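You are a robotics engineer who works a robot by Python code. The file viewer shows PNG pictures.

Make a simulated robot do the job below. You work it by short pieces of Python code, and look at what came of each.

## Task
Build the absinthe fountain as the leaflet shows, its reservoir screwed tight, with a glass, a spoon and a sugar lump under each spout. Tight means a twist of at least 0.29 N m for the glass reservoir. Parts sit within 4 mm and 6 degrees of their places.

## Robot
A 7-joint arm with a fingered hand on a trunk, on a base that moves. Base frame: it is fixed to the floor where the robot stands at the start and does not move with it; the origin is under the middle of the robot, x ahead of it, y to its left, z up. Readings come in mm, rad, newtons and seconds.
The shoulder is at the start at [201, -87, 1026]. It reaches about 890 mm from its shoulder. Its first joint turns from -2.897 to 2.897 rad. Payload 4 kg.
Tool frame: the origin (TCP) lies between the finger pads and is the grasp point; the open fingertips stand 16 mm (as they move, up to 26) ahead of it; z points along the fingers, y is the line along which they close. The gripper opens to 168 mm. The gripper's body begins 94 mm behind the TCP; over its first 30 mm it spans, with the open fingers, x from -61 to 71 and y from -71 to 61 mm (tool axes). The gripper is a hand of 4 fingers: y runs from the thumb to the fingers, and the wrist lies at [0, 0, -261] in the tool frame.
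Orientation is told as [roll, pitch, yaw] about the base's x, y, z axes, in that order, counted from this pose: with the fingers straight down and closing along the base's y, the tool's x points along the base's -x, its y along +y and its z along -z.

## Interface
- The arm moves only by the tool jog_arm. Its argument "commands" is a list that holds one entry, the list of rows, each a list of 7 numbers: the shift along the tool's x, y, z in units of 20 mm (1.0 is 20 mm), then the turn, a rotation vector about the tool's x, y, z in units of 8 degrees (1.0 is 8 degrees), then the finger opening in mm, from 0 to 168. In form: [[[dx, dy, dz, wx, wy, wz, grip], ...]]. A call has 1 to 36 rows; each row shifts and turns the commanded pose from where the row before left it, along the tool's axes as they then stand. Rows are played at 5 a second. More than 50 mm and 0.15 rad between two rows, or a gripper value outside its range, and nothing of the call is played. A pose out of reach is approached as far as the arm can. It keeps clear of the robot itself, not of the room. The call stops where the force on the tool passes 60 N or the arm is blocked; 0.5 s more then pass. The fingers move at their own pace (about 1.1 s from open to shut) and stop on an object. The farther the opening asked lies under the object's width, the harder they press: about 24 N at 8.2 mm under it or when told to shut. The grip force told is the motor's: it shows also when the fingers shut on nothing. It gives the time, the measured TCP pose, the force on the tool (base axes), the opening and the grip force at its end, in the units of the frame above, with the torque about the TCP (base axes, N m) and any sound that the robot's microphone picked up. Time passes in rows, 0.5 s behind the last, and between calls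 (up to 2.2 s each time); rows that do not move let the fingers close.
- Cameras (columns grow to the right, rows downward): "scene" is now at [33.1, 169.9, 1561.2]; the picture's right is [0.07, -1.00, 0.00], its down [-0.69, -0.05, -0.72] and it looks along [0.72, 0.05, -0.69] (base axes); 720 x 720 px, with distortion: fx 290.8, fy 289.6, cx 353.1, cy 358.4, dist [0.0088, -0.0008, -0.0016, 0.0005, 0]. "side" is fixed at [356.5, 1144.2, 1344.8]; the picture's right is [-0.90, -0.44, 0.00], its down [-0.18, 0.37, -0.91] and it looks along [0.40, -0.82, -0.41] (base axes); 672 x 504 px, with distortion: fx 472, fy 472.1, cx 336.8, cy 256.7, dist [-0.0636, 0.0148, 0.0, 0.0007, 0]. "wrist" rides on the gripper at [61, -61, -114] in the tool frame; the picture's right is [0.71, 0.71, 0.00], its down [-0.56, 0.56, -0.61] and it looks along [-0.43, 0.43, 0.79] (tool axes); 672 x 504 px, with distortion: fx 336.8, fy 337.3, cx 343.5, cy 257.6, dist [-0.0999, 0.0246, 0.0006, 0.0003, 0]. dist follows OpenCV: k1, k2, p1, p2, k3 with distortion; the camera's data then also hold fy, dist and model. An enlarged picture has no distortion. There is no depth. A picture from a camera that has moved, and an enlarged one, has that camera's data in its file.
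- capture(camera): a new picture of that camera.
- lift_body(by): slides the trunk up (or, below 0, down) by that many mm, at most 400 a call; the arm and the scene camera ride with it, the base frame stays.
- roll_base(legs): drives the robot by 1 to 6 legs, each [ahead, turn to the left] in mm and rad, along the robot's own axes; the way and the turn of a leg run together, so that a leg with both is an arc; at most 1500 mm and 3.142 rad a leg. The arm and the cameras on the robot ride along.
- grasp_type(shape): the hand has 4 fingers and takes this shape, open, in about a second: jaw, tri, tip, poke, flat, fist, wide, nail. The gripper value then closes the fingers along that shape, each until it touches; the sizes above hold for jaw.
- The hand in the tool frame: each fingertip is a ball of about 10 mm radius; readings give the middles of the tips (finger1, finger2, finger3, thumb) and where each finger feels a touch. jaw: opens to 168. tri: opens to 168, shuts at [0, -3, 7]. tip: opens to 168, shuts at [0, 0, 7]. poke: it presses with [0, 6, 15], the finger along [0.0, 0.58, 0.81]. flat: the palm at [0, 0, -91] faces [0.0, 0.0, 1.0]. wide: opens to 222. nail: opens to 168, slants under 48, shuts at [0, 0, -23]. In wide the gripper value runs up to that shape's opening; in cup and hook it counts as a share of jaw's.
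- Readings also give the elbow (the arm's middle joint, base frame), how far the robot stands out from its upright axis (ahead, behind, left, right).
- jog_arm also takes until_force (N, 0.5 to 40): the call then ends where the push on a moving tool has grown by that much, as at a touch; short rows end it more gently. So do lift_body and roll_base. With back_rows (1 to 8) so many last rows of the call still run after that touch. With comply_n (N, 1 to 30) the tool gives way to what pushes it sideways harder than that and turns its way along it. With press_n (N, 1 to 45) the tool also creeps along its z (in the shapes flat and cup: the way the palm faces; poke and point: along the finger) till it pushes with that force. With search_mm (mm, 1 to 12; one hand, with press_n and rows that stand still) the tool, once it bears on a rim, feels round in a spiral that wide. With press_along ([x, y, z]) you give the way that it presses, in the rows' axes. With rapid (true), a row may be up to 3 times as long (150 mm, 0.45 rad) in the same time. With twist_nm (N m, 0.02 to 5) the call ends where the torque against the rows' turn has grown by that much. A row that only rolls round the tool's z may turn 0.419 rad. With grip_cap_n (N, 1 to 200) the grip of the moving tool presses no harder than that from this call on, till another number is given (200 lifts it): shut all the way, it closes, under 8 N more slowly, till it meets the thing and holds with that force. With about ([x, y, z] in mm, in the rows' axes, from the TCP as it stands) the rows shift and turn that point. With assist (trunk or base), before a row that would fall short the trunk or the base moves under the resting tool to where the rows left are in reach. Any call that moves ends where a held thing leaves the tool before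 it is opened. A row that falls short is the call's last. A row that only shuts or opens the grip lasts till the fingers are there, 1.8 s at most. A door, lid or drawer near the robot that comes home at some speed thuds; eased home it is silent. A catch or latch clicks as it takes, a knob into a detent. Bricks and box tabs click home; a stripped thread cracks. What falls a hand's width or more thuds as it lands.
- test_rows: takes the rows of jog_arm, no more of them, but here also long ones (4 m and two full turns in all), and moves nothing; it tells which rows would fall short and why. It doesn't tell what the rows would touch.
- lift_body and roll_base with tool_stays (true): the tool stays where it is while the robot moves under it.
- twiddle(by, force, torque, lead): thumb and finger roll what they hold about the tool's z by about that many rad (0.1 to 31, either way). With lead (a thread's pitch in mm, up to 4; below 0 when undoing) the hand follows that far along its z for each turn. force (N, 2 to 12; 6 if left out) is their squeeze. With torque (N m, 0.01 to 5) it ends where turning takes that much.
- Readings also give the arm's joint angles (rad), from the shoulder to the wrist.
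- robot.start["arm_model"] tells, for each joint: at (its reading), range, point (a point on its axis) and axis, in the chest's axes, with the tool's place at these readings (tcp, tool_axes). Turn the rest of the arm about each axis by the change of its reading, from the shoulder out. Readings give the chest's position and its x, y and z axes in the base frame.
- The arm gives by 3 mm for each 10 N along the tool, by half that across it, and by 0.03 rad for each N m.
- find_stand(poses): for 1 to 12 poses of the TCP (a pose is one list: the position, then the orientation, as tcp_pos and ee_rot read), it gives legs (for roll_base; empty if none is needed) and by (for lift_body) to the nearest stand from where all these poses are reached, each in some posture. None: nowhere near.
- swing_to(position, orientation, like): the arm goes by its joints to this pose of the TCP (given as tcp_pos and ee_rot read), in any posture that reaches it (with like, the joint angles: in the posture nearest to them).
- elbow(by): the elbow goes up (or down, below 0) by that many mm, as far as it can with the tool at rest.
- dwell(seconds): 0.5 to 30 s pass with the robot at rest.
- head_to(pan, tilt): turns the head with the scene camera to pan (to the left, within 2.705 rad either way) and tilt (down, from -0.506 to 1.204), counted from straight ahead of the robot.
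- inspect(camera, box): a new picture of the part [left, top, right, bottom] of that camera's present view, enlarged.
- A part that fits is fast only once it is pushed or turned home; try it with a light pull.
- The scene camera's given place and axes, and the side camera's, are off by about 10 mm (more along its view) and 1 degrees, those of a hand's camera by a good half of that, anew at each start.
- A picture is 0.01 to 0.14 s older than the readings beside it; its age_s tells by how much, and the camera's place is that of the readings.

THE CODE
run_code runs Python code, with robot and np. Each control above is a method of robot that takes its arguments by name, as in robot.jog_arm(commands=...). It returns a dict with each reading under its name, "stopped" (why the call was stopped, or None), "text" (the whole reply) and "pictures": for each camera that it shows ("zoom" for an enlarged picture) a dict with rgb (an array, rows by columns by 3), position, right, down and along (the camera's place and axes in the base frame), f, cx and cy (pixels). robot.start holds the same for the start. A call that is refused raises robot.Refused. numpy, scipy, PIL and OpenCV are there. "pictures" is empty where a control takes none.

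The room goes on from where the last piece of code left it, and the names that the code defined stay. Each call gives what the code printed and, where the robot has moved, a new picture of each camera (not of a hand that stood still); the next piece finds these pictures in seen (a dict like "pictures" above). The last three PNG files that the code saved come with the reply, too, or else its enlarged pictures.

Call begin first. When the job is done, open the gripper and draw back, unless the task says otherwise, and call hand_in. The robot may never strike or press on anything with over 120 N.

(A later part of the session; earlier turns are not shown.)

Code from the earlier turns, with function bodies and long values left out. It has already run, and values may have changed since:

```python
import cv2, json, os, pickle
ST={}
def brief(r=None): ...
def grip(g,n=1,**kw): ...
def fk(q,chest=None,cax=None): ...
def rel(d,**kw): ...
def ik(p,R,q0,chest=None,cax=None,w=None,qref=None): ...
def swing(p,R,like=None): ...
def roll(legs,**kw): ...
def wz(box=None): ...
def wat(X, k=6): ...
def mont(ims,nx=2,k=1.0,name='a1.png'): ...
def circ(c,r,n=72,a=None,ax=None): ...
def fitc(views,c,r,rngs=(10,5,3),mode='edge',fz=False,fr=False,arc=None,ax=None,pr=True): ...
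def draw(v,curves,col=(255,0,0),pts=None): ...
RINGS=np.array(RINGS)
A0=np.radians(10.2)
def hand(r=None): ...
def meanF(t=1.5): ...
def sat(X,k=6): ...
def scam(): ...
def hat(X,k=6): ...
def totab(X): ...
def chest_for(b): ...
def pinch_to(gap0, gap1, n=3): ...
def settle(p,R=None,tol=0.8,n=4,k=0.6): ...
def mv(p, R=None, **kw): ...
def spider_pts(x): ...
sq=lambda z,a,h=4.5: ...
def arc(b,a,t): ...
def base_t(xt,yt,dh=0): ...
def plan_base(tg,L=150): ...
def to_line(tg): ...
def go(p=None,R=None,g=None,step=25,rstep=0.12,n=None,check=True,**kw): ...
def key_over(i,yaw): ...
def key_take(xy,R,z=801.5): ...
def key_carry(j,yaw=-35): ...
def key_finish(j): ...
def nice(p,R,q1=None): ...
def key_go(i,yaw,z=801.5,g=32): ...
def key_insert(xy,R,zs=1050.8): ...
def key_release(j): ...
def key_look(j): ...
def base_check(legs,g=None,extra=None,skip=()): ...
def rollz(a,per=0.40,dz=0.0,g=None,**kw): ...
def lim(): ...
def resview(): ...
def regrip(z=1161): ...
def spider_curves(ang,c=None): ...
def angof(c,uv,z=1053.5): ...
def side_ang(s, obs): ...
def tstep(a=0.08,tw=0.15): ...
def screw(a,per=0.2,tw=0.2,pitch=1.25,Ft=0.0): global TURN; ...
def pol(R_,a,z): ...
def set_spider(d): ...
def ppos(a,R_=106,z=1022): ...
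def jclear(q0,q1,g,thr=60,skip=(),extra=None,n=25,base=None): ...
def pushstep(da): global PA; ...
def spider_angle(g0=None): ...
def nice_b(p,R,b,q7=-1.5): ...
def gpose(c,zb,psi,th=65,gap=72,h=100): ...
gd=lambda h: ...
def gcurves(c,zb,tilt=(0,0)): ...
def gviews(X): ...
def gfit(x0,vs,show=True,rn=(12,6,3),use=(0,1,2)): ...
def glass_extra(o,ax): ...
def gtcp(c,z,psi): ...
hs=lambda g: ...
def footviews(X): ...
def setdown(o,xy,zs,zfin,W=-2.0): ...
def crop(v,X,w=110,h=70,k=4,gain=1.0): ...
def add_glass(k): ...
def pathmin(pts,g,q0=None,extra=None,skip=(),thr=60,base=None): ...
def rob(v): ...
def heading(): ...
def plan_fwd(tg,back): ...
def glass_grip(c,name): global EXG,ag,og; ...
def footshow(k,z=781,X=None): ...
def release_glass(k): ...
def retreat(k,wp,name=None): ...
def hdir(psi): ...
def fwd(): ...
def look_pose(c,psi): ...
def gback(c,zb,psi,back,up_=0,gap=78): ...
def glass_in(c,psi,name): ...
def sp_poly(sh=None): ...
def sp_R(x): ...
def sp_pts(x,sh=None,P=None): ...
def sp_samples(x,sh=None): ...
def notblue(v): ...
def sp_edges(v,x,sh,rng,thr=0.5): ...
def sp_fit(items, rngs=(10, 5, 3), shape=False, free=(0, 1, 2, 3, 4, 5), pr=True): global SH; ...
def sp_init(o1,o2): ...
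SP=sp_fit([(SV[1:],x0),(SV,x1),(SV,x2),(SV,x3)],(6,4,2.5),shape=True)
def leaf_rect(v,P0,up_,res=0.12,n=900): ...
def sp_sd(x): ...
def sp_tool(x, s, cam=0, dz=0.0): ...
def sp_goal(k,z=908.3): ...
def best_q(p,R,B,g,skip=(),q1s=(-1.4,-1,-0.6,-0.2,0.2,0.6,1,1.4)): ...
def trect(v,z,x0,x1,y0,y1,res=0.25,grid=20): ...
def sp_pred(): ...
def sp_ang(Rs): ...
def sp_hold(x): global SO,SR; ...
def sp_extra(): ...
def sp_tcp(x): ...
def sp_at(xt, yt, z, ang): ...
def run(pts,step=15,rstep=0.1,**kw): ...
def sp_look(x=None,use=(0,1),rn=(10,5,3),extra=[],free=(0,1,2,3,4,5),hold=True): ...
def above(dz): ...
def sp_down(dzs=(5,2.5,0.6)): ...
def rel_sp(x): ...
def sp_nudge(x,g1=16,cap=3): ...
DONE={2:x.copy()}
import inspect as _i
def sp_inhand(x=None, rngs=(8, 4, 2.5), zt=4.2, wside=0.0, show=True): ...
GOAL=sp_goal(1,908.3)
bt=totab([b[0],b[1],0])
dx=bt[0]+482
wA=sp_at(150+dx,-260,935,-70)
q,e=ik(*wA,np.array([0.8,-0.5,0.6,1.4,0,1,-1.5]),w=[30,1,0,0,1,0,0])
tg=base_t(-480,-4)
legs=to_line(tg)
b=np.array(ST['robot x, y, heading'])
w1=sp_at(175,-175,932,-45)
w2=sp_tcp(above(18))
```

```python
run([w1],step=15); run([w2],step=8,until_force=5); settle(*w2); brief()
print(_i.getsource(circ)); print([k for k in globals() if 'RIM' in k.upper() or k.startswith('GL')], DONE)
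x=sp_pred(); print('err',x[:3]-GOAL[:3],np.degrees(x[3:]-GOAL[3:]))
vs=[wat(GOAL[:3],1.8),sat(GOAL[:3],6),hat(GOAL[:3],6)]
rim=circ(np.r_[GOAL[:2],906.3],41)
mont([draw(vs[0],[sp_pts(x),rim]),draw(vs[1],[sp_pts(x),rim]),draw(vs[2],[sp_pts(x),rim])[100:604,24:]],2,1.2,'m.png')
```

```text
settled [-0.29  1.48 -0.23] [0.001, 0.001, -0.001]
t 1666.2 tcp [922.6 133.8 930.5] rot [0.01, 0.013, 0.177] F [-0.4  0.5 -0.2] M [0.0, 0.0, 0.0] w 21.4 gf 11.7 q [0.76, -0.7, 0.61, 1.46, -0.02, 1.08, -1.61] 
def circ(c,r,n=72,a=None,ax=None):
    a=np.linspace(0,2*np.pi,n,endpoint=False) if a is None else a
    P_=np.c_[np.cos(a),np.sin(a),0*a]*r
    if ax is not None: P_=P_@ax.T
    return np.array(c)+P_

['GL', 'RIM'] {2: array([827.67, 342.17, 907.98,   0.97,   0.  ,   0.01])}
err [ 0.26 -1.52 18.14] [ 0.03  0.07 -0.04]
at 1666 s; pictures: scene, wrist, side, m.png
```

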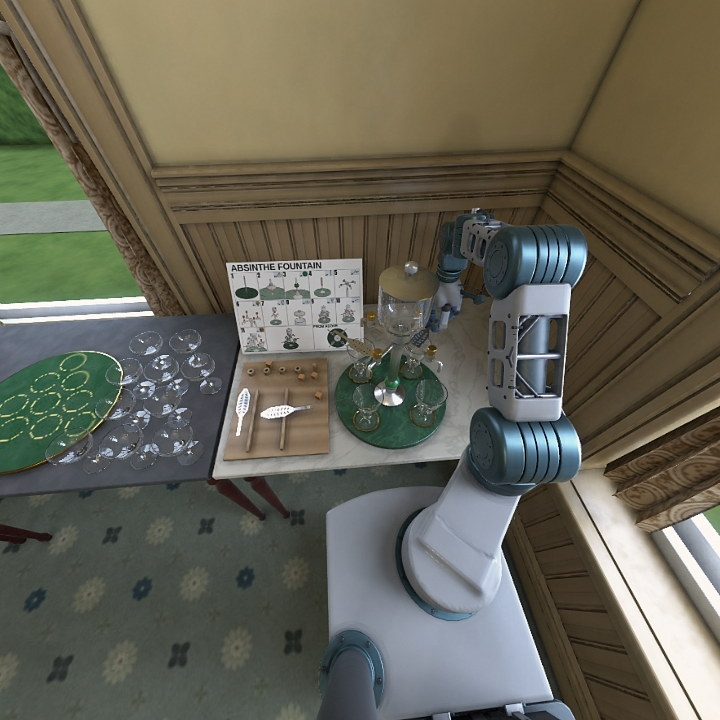

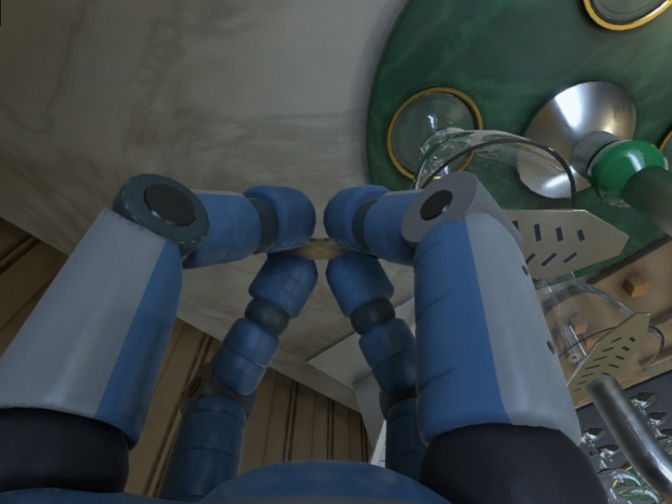

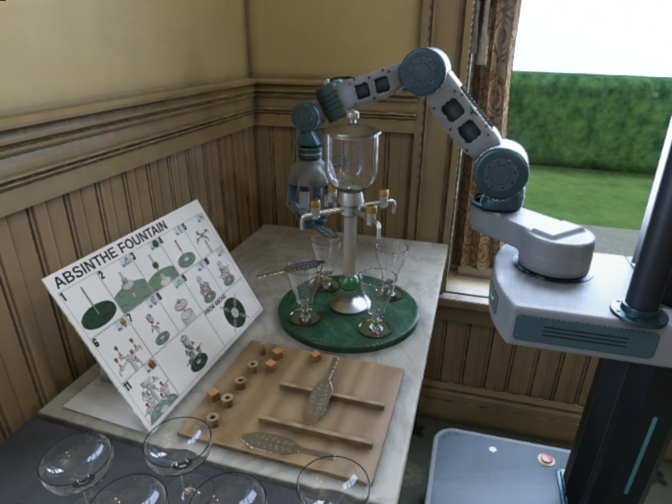

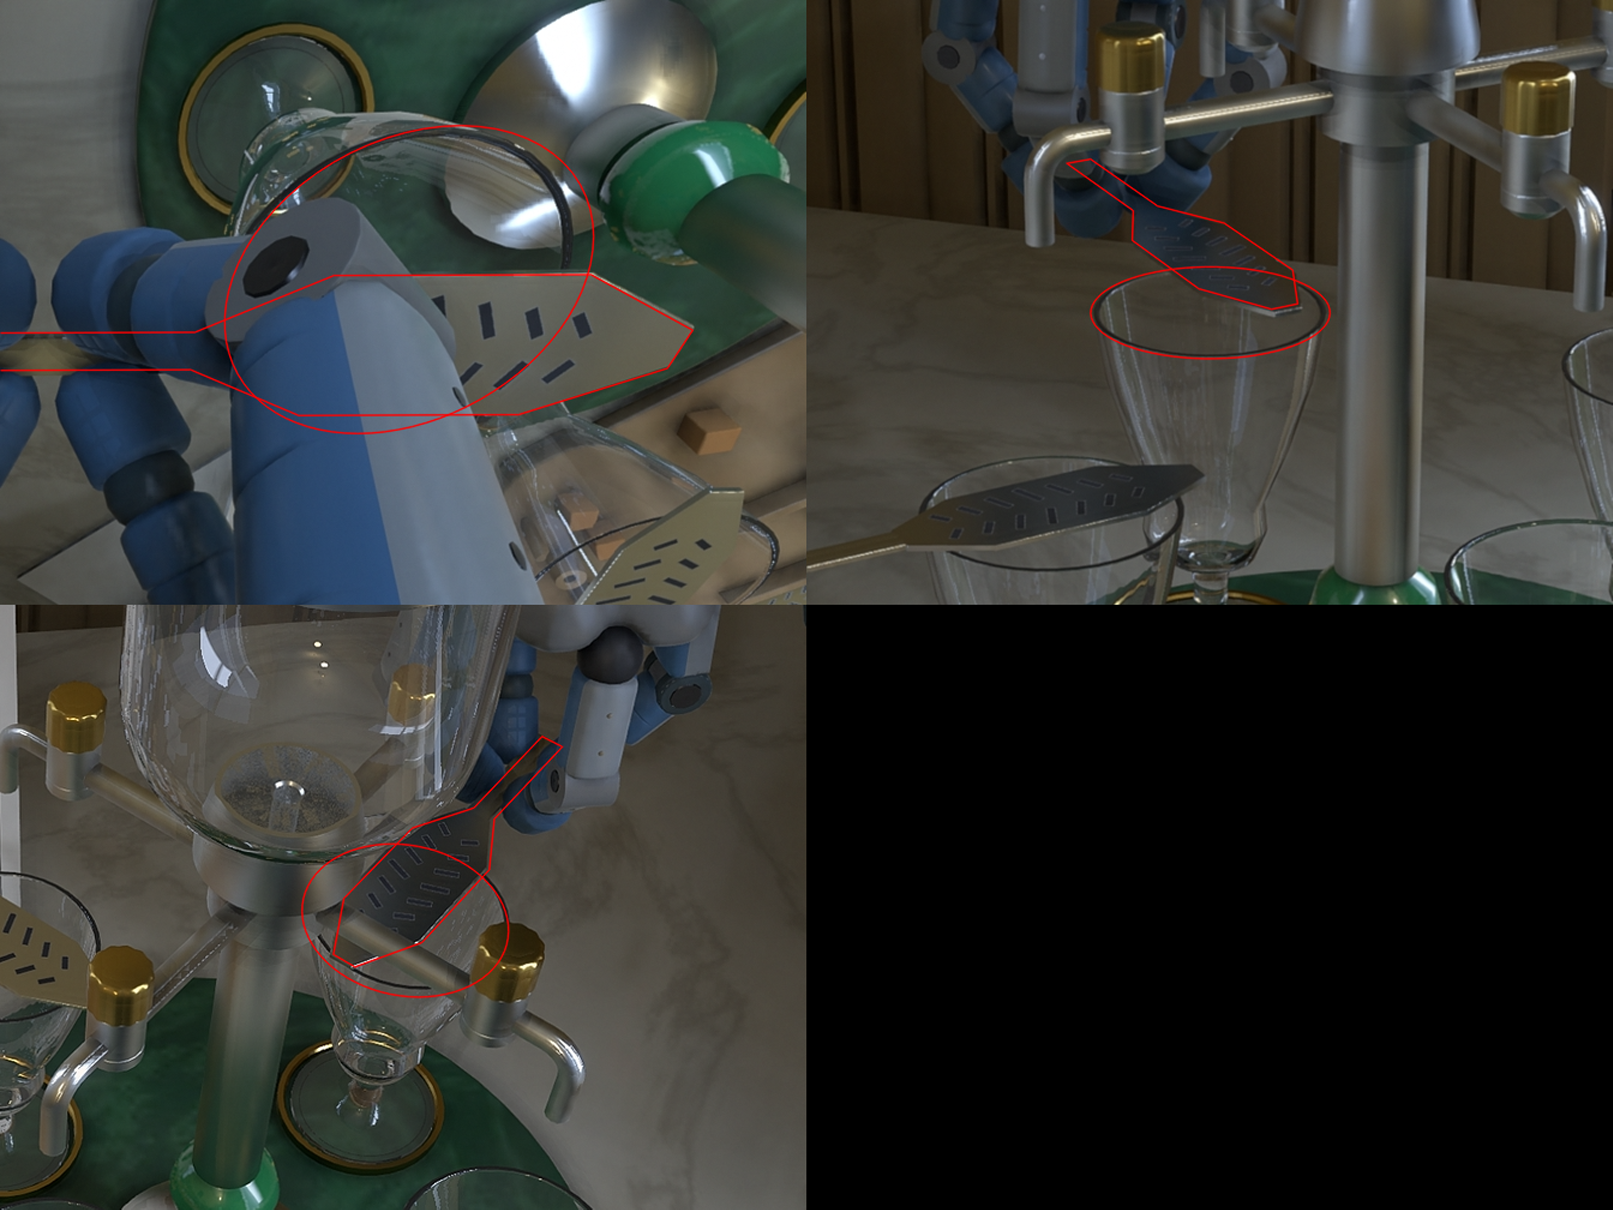

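```python
v=wat(GOAL[:3]+[0,0,-50],1.7)
r1=fitc([v],np.r_[GOAL[:2],906.3],38.8,rngs=(14,7,4),fz=True,fr=True)
r2=fitc([v],RINGS[1][:3],35.2,rngs=(10,5,3),mode='edge',fz=True,fr=True)
print('rim - goal',r1[:2]-GOAL[:2],'radial',np.dot(r1[:2]-GOAL[:2],hdir(-45)[:2]),'ring',r2[:2]-RINGS[1][:2])
mont([draw(v,[circ(r1[:3],r1[3]),circ(RINGS[1][:3],35.2),sp_pts(x)])],1,2,'m.png')
```

```text
fit [859.39 178.63 906.3   38.8 ] med px 1.31 65
fit [857.85 179.53 779.54  35.2 ] med px 1.36 90
rim - goal [ 3.56 -3.23] radial 4.765398064594067 ring [ 2.09 -2.27]
at 1666 s; pictures: m.png
```

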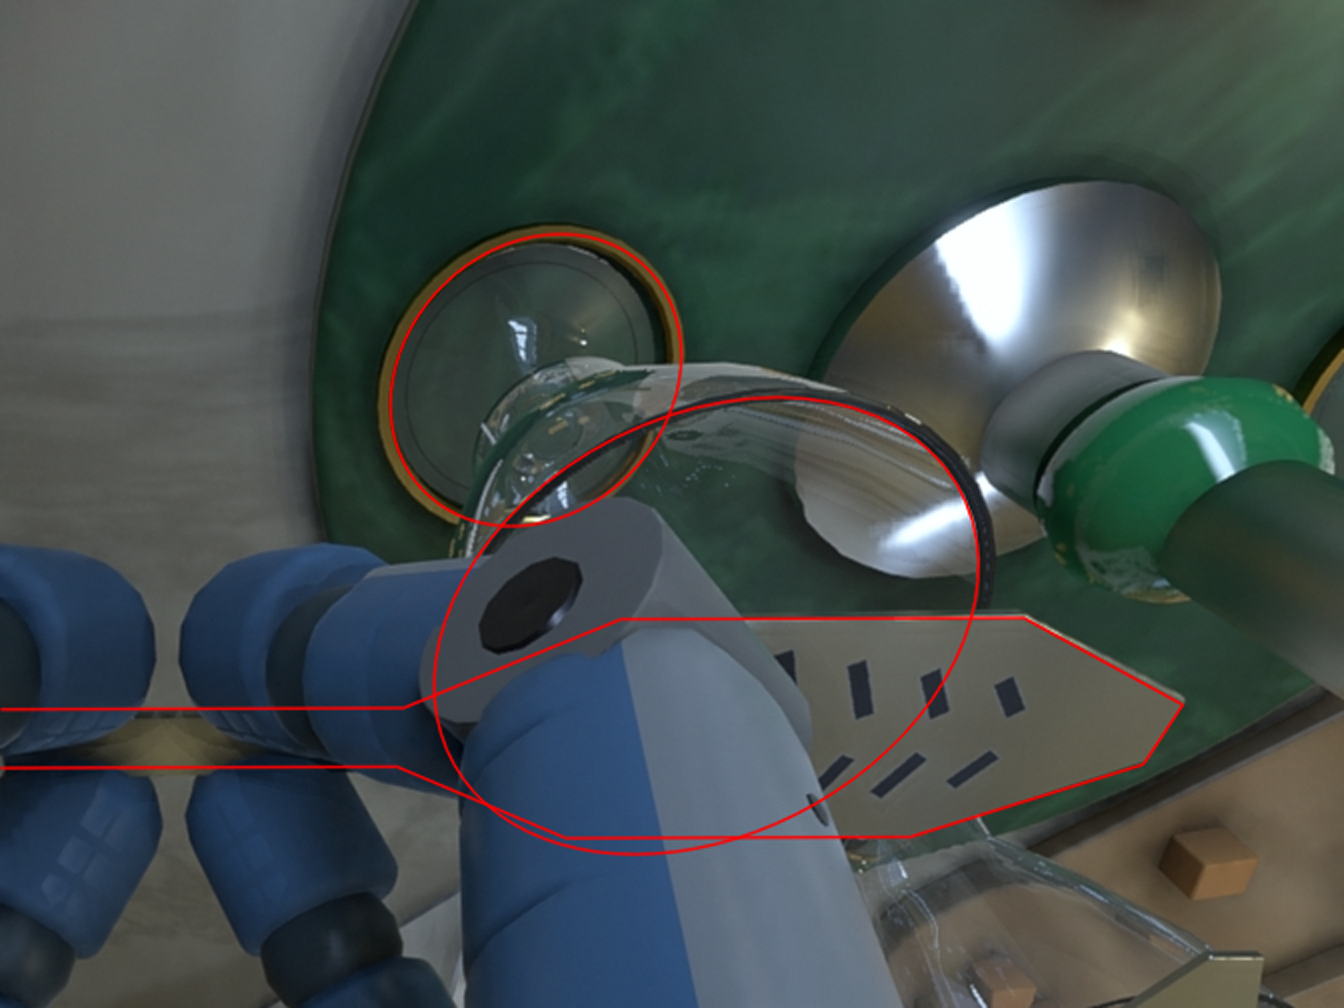

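```python
r1=fitc([v],np.r_[GOAL[:2]+[2,-2],906.3],38.8,rngs=(12,7,4),mode='dark',fz=True,fr=True,arc=np.radians([100,275]))
r2=fitc([v],RINGS[1][:3],35.2,rngs=(10,5,3),mode='gold',fz=True,fr=True)
vf=wz(); 
v0=wat(RINGS[0][:3],3); r3=fitc([v0],RINGS[0][:3],35.2,rngs=(14,7,4),mode='gold',fz=True,fr=True)
print('rim - goal',r1[:2]-GOAL[:2],'ring1',r2[:2]-RINGS[1][:2],'ring0',r3[:2]-RINGS[0][:2])
vs2=wat(DONE[2][:3],3)
vh=hat(GOAL[:3]+[0,0,-60],5); r4=fitc([vh],RINGS[1][:3],35.2,rngs=(14,7,4),mode='gold',fz=True,fr=True); print('head ring1',r4[:2]-RINGS[1][:2])
mont([draw(v,[circ(r1[:3],r1[3]),circ(r2[:3],35.2),sp_pts(x)]),draw(v0,[circ(RINGS[0][:3],35.2)]),draw(vs2,[sp_pts(DONE[2]),circ(np.r_[RINGS[2][:2],906.3],38.8)]),draw(vh,[circ(RINGS[1][:3],35.2),sp_pts(x)])[100:604,24:]],2,1.3,'m.png')
```

```text
fit [858.96 178.63 906.3   38.8 ] med px 0.57 72
fit [856.84 180.74 779.54  35.2 ] med px 0.27 72
fit [696.24 151.28 779.35  35.2 ] med px 0.57 27
rim - goal [ 3.13 -3.24] ring1 [ 1.09 -1.05] ring0 [ 0.35 -1.92]
fit [857.45 181.21 779.54  35.2 ] med px 0.27 84
head ring1 [ 1.7  -0.59]
at 1666 s; pictures: m.png
```

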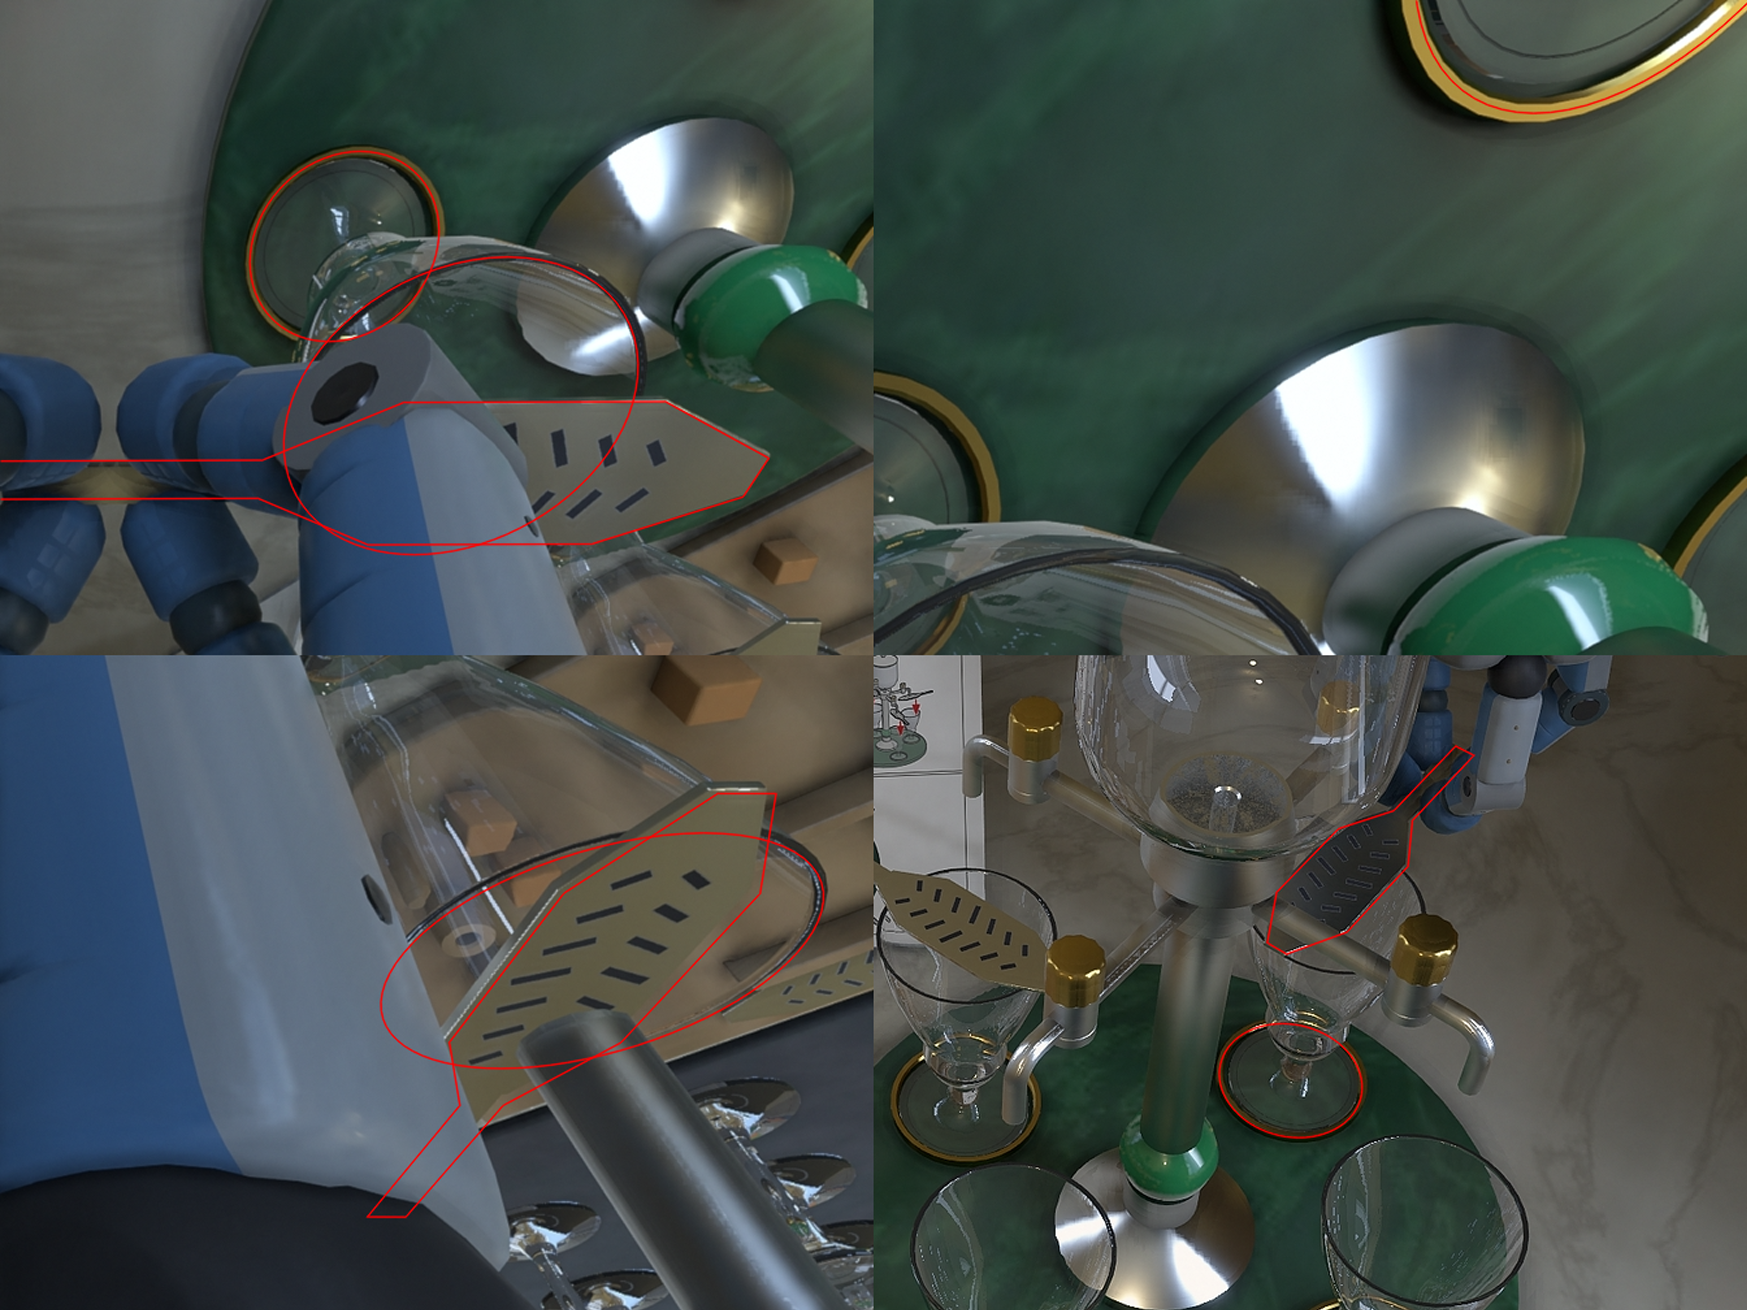

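```python
GOAL=sp_goal(1,908.3); GOAL[:2]+=[1.9,-1.7]
w=sp_tcp(above(9)); go(*w,step=3,until_force=4); settle(*w,n=3)
F0,M0=meanF(1.0); print(F0,M0)
sp_down()
x=sp_pred()
vs=[wat(GOAL[:3],1.8),sat(GOAL[:3],6),hat(GOAL[:3],6)]
mont([draw(vs[0],[sp_pts(x)]),vs[1],draw(vs[2],[sp_pts(x)])[100:604,24:]],2,1.2,'m.png')
```

```text
settled [ 0.61 -0.22  0.37] [0.001, 0.001, 0.001]
[ 0.4  0.5 -0.2] [ 0.02 -0.01 -0.01]
5 err [1.36 0.28 5.54] [ 0.03  0.07 -0.04] F [ 0.2 -0.8 -0.5] M [-0.02 -0.01  0.  ]
2.5 err [0.26 0.98 2.24] [ 0.03  0.07 -0.04] F [ 0.4 -1.4  0. ] M [ 0.04 -0.03 -0.04]
0.6 err [0.96 0.48 1.64] [ 0.03  0.07 -0.04] F [-0.5  1.2 -0.3] M [-0.02 -0.05  0.01]
at 1676 s; pictures: scene, wrist, side, m.png
```

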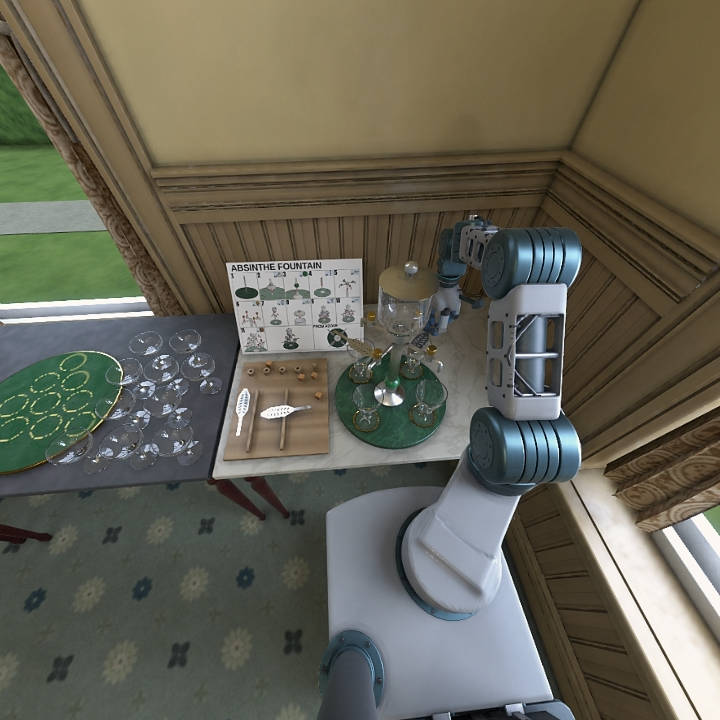

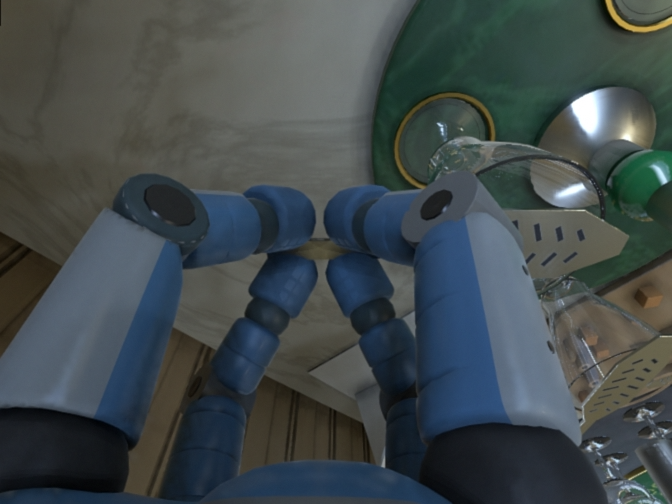

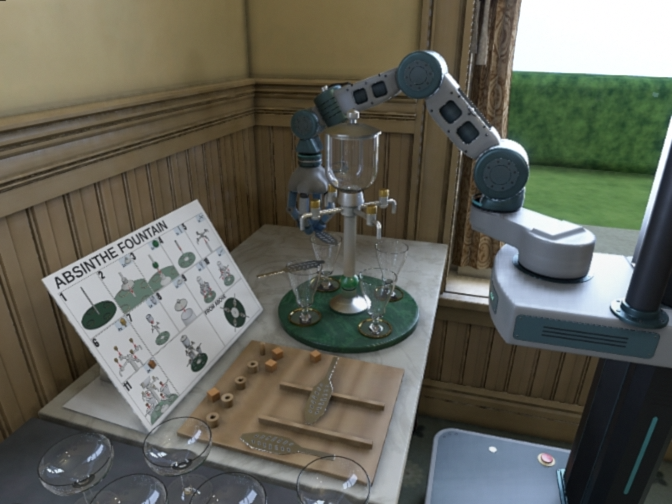

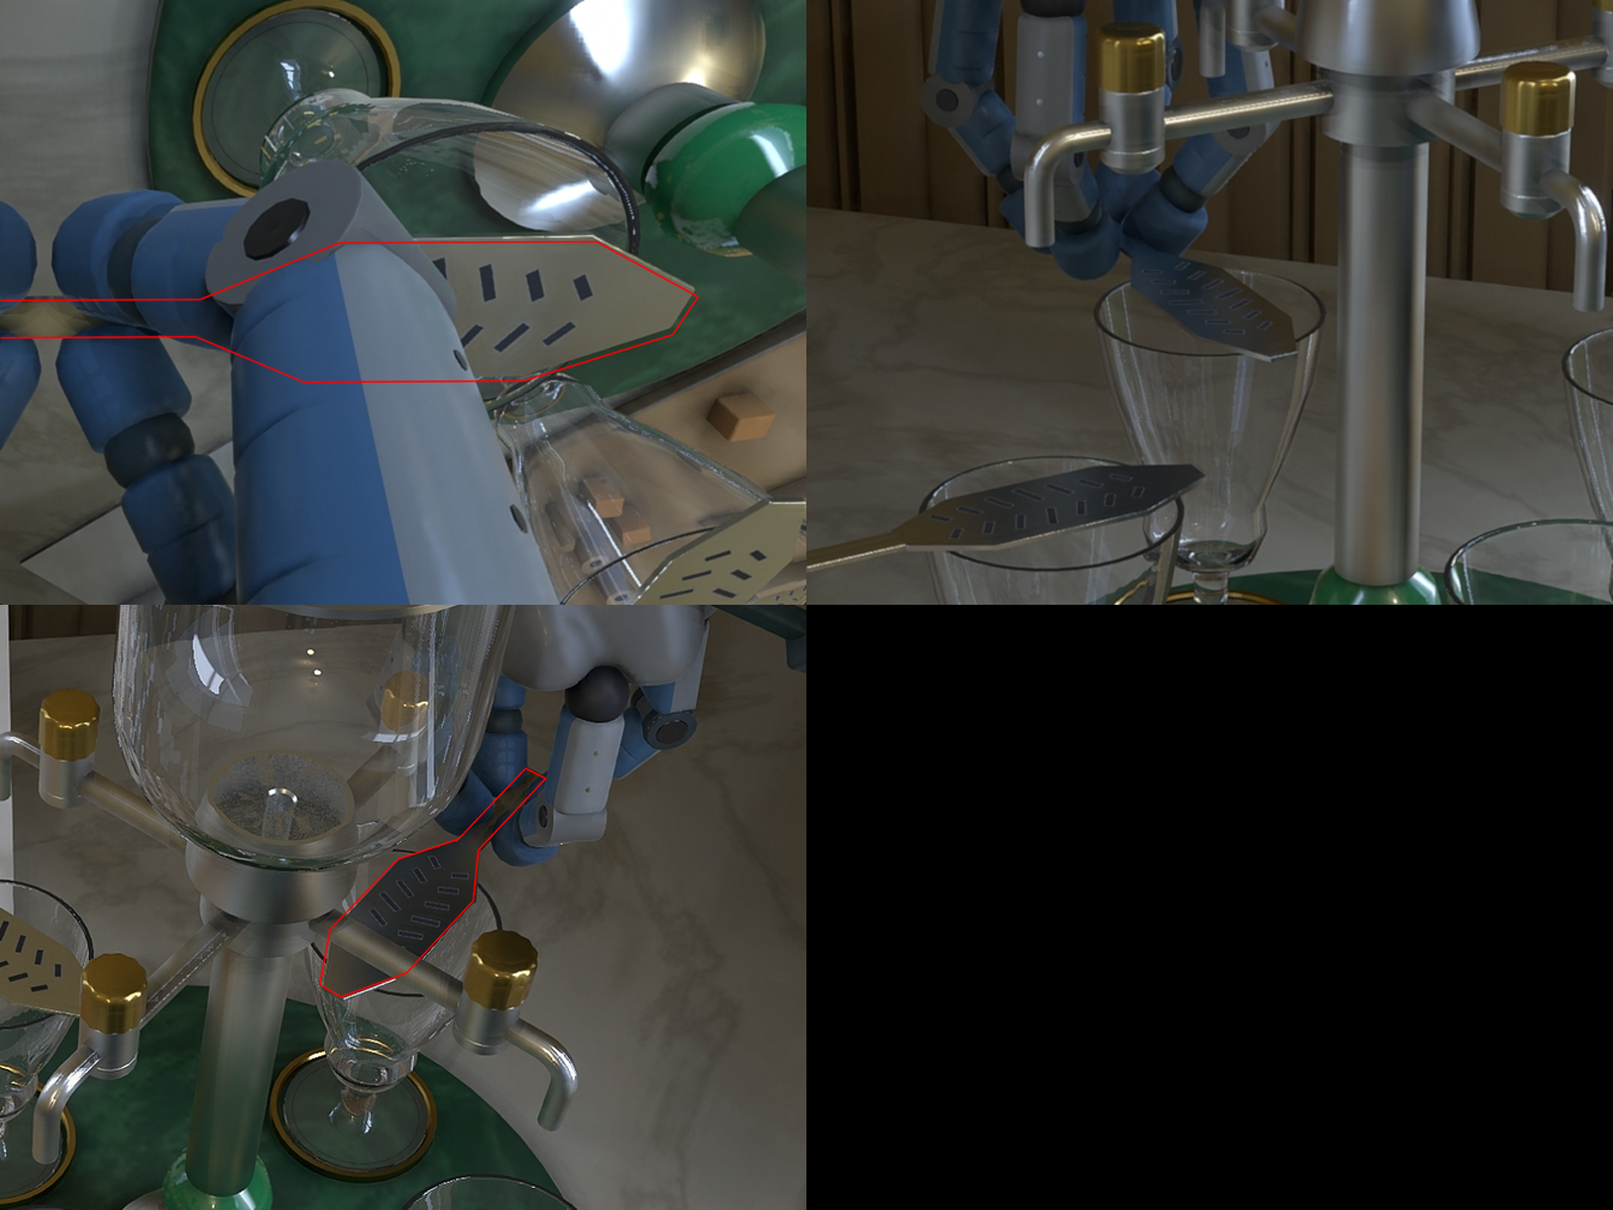

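```python
def blade_shift(a,b,box):
    A=cv2.cvtColor(np.asarray(a['rgb']).astype(np.uint8),cv2.COLOR_RGB2GRAY).astype(np.float32); B=cv2.cvtColor(np.asarray(b['rgb']).astype(np.uint8),cv2.COLOR_RGB2GRAY).astype(np.float32)
    x0,y0,x1,y1=box; T=A[y0:y1,x0:x1]; m=25
    r=cv2.matchTemplate(B[y0-m:y1+m,x0-m:x1+m],T,cv2.TM_CCOEFF_NORMED); j=np.unravel_index(r.argmax(),r.shape); return (j[1]-m,j[0]-m,round(float(r.max()),2))
BOX=[500,190,660,310]
a0=wz(BOX)
for i in range(3):
    rel([0,0,-1.0],step=1,check=False); F,M=meanF(0.8); x=sp_pred(); a=wz(BOX)
    sh=blade_shift(a0,a,(130,140,400,340)); print('err',x[:3]-GOAL[:3],'F',F,'shift',sh)
    if abs(sh[0])+abs(sh[1])>=5 or F[2]>1.5: break
mont([a0,a],2,1,'m.png')
```

```text
err [-0.05  0.01 -0.16] F [ 0.4 -0.2  0.1] shift (np.int64(1), np.int64(0), 0.99)
err [-0.34 -0.41 -1.35] F [ 0.  -0.6  0.2] shift (np.int64(5), np.int64(6), 0.97)
at 1679 s; pictures: scene, wrist, side, m.png
```

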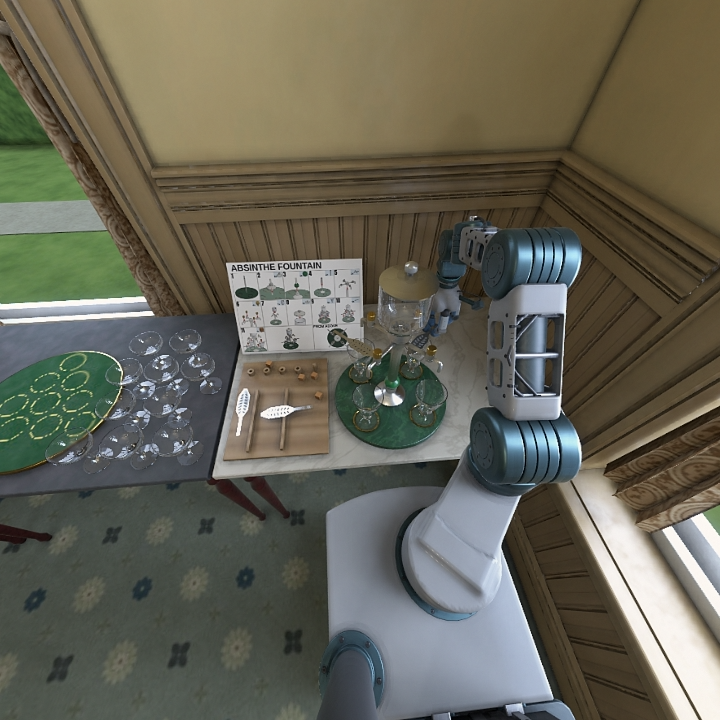

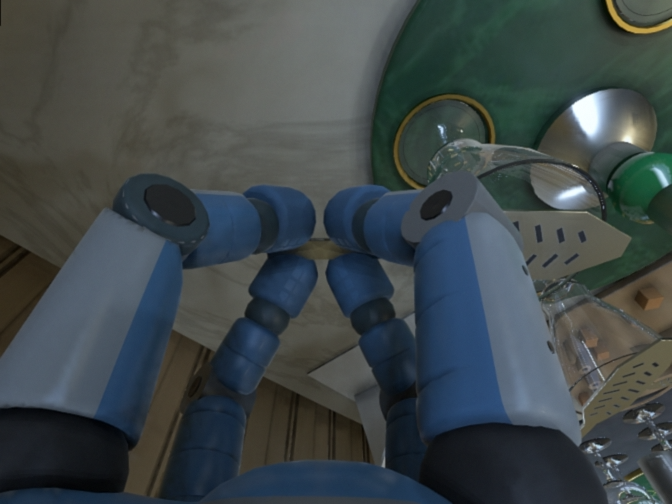

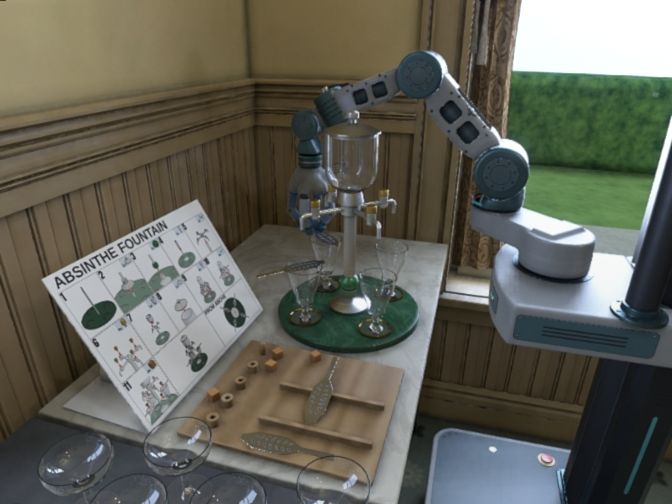

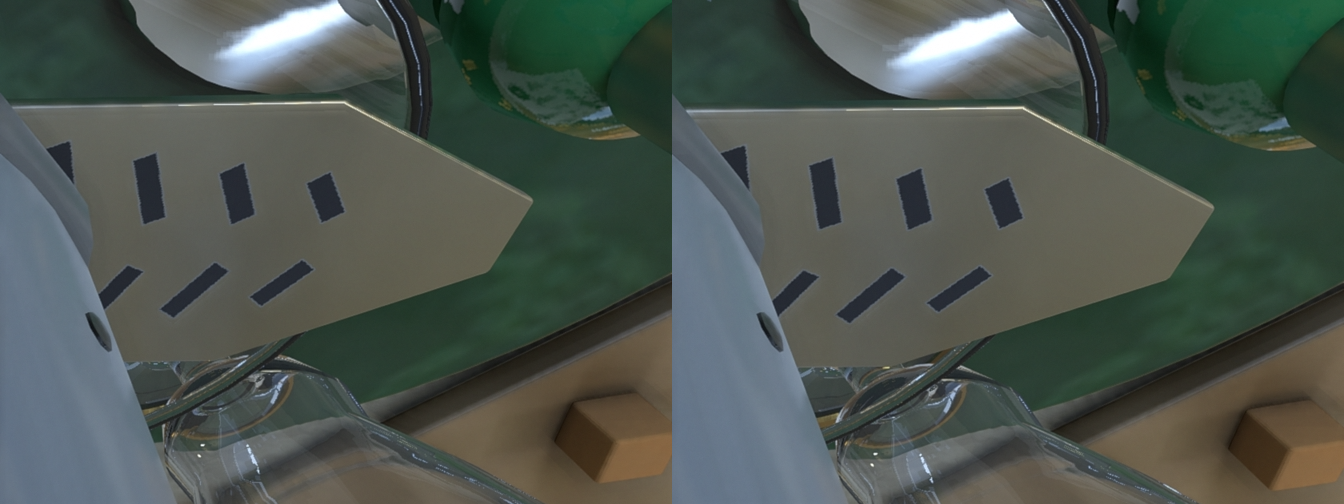

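```python
grip(10,3,grip_cap_n=3); hand(); a1=wz(BOX); print(blade_shift(a0,a1,(130,140,400,340)))
grip(18,3); hand(); grip(27,3); hand(); a2=wz(BOX); print(blade_shift(a0,a2,(130,140,400,340)))
x0=GOAL.copy(); x0[2]=908.2
xs,vs=sp_look(x=x0,use=(0,),free=(0,1,3),hold=False,rn=(10,5,2.5)); print('err',xs[:3]-GOAL[:3],np.degrees(xs[3:]-GOAL[3:]),'radial',np.dot(xs[:3]-GOAL[:3],hdir(-45)))
```

```text
w 20.6 gf 3.8 tips [[17.7, -0.1, 4.8], [-0.2, 17.7, 6.4], [-19.3, 0.0, 6.2], [-0.3, -17.9, 6.4]] touch ['touch: [[12.3, 4.8, 4.9], [5.4, 12.2, 6.0], [-12.9, -6.4, 5.8], [-6.8, -11.6, 6.8]]']
(np.int64(9), np.int64(9), 0.9)
w 20.0 gf 3.4 tips [[17.7, -0.1, 4.8], [-0.2, 17.7, 6.4], [-19.3, 0.0, 6.2], [-0.3, -17.9, 6.4]] touch ['touch: [[13.2, 6.9, 5.3], [4.6, 11.8, 6.9], [-12.9, -6.7, 6.0], [-6.4, -11.9, 5.7]]']
w 27.7 gf 0.1 tips [[21.4, -0.1, 7.7], [0.7, 23.1, 6.0], [-21.9, 0.3, 5.9], [0.8, -23.1, 6.3]] touch []
(np.int64(23), np.int64(-1), 0.95)
spoon tab [ 80.16 -84.58 908.2 ] yaw_t -44.1 pitch 0.0 roll 0.0
med px 0.52 33
moved [-2.46 -1.72  0.  ] [0.93 0.   0.  ]
err [-2.46 -1.72 -0.1 ] [0.93 0.   0.  ] radial -1.0414613897929532
at 1682 s; pictures: scene, wrist, side, m.png
```

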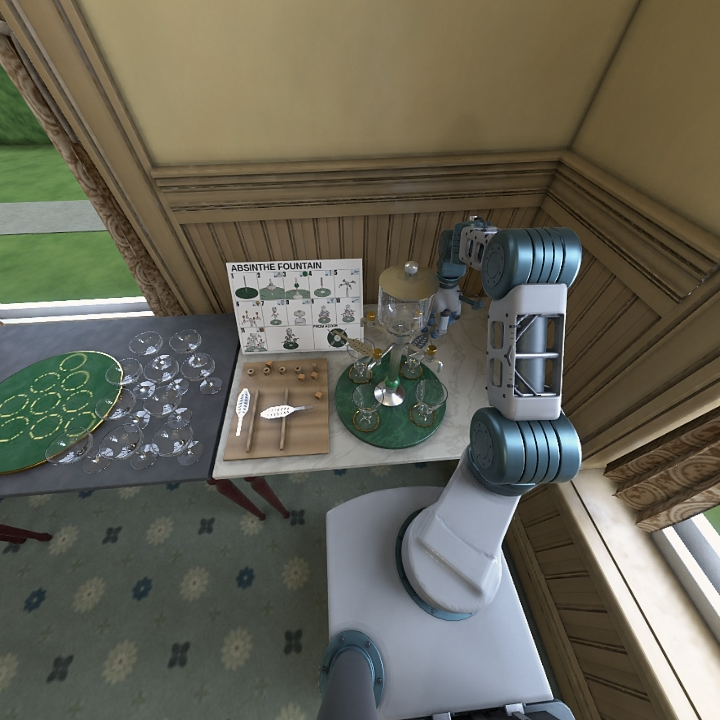

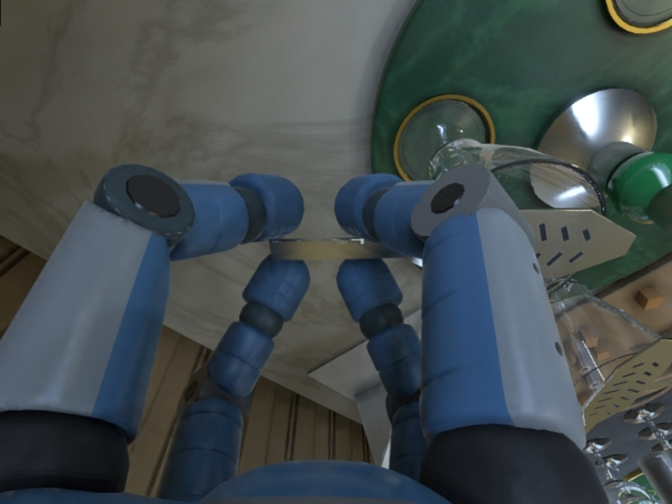

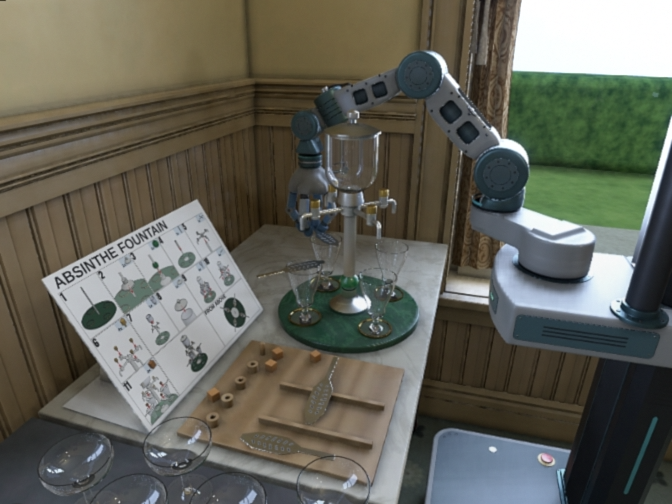

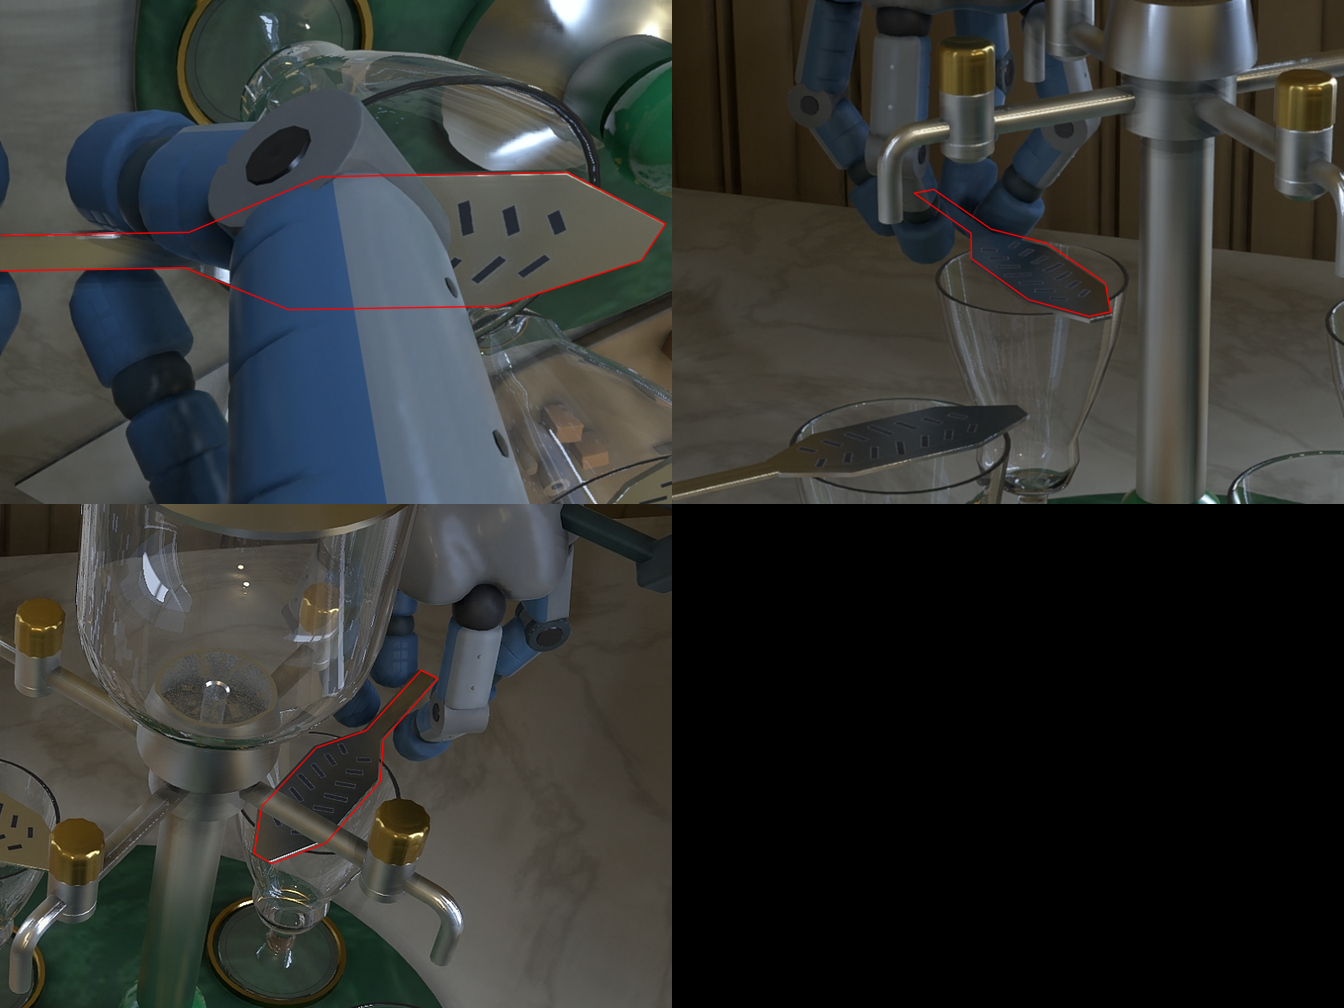

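```python
def sp_flat(x,z=908.2,show=True,rn=(8,4,2.5),k=2.0):
    x=np.array(x,float); x[2]=z; x[4:]=0
    v=wat(x[:3]+sp_R(x)@[10,0,0],k); xf=sp_fit([([v],x)],rn,free=(0,1,3),pr=False)[0]
    e=sp_R(GOAL).T@(xf[:3]-GOAL[:3]); print('spoon err radial %.1f tang %.1f yaw %.1f'%(e[0],e[1],np.degrees(xf[3]-GOAL[3])),'tips at',rel_sp(xf))
    if show: mont([draw(v,[sp_pts(xf)])],1,1.2,'m.png')
    return xf
xs=sp_flat(xs)
rel([0,0,1.0],step=1,check=False)
grip(24,2,grip_cap_n=2); hand(); grip(17,5,grip_cap_n=2); hand()
xs=sp_flat(xs)
```

```text
spoon err radial -1.0 tang -2.8 yaw 0.9 tips at [82.1   0.75 -3.2 ]
w 26.4 gf 2.1 tips [[20.3, -0.2, 5.7], [1.0, 19.6, 5.9], [-19.9, -0.2, 5.4], [-0.2, -22.2, 6.1]] touch ['touch: [[13.8, 6.3, 6.8], -, -, -]']
w 26.0 gf 1.9 tips [[20.3, -0.2, 5.7], [-0.4, 18.8, 5.8], [-18.6, 1.2, 5.2], [-0.2, -22.2, 6.1]] touch ['touch: [[14.1, 5.5, 5.8], [6.2, 13.1, 6.8], -, -]']
spoon err radial 1.1 tang -4.2 yaw 3.1 tips at [80.58 -0.82 -0.6 ]
at 1690 s; pictures: scene, wrist, side, m.png
```

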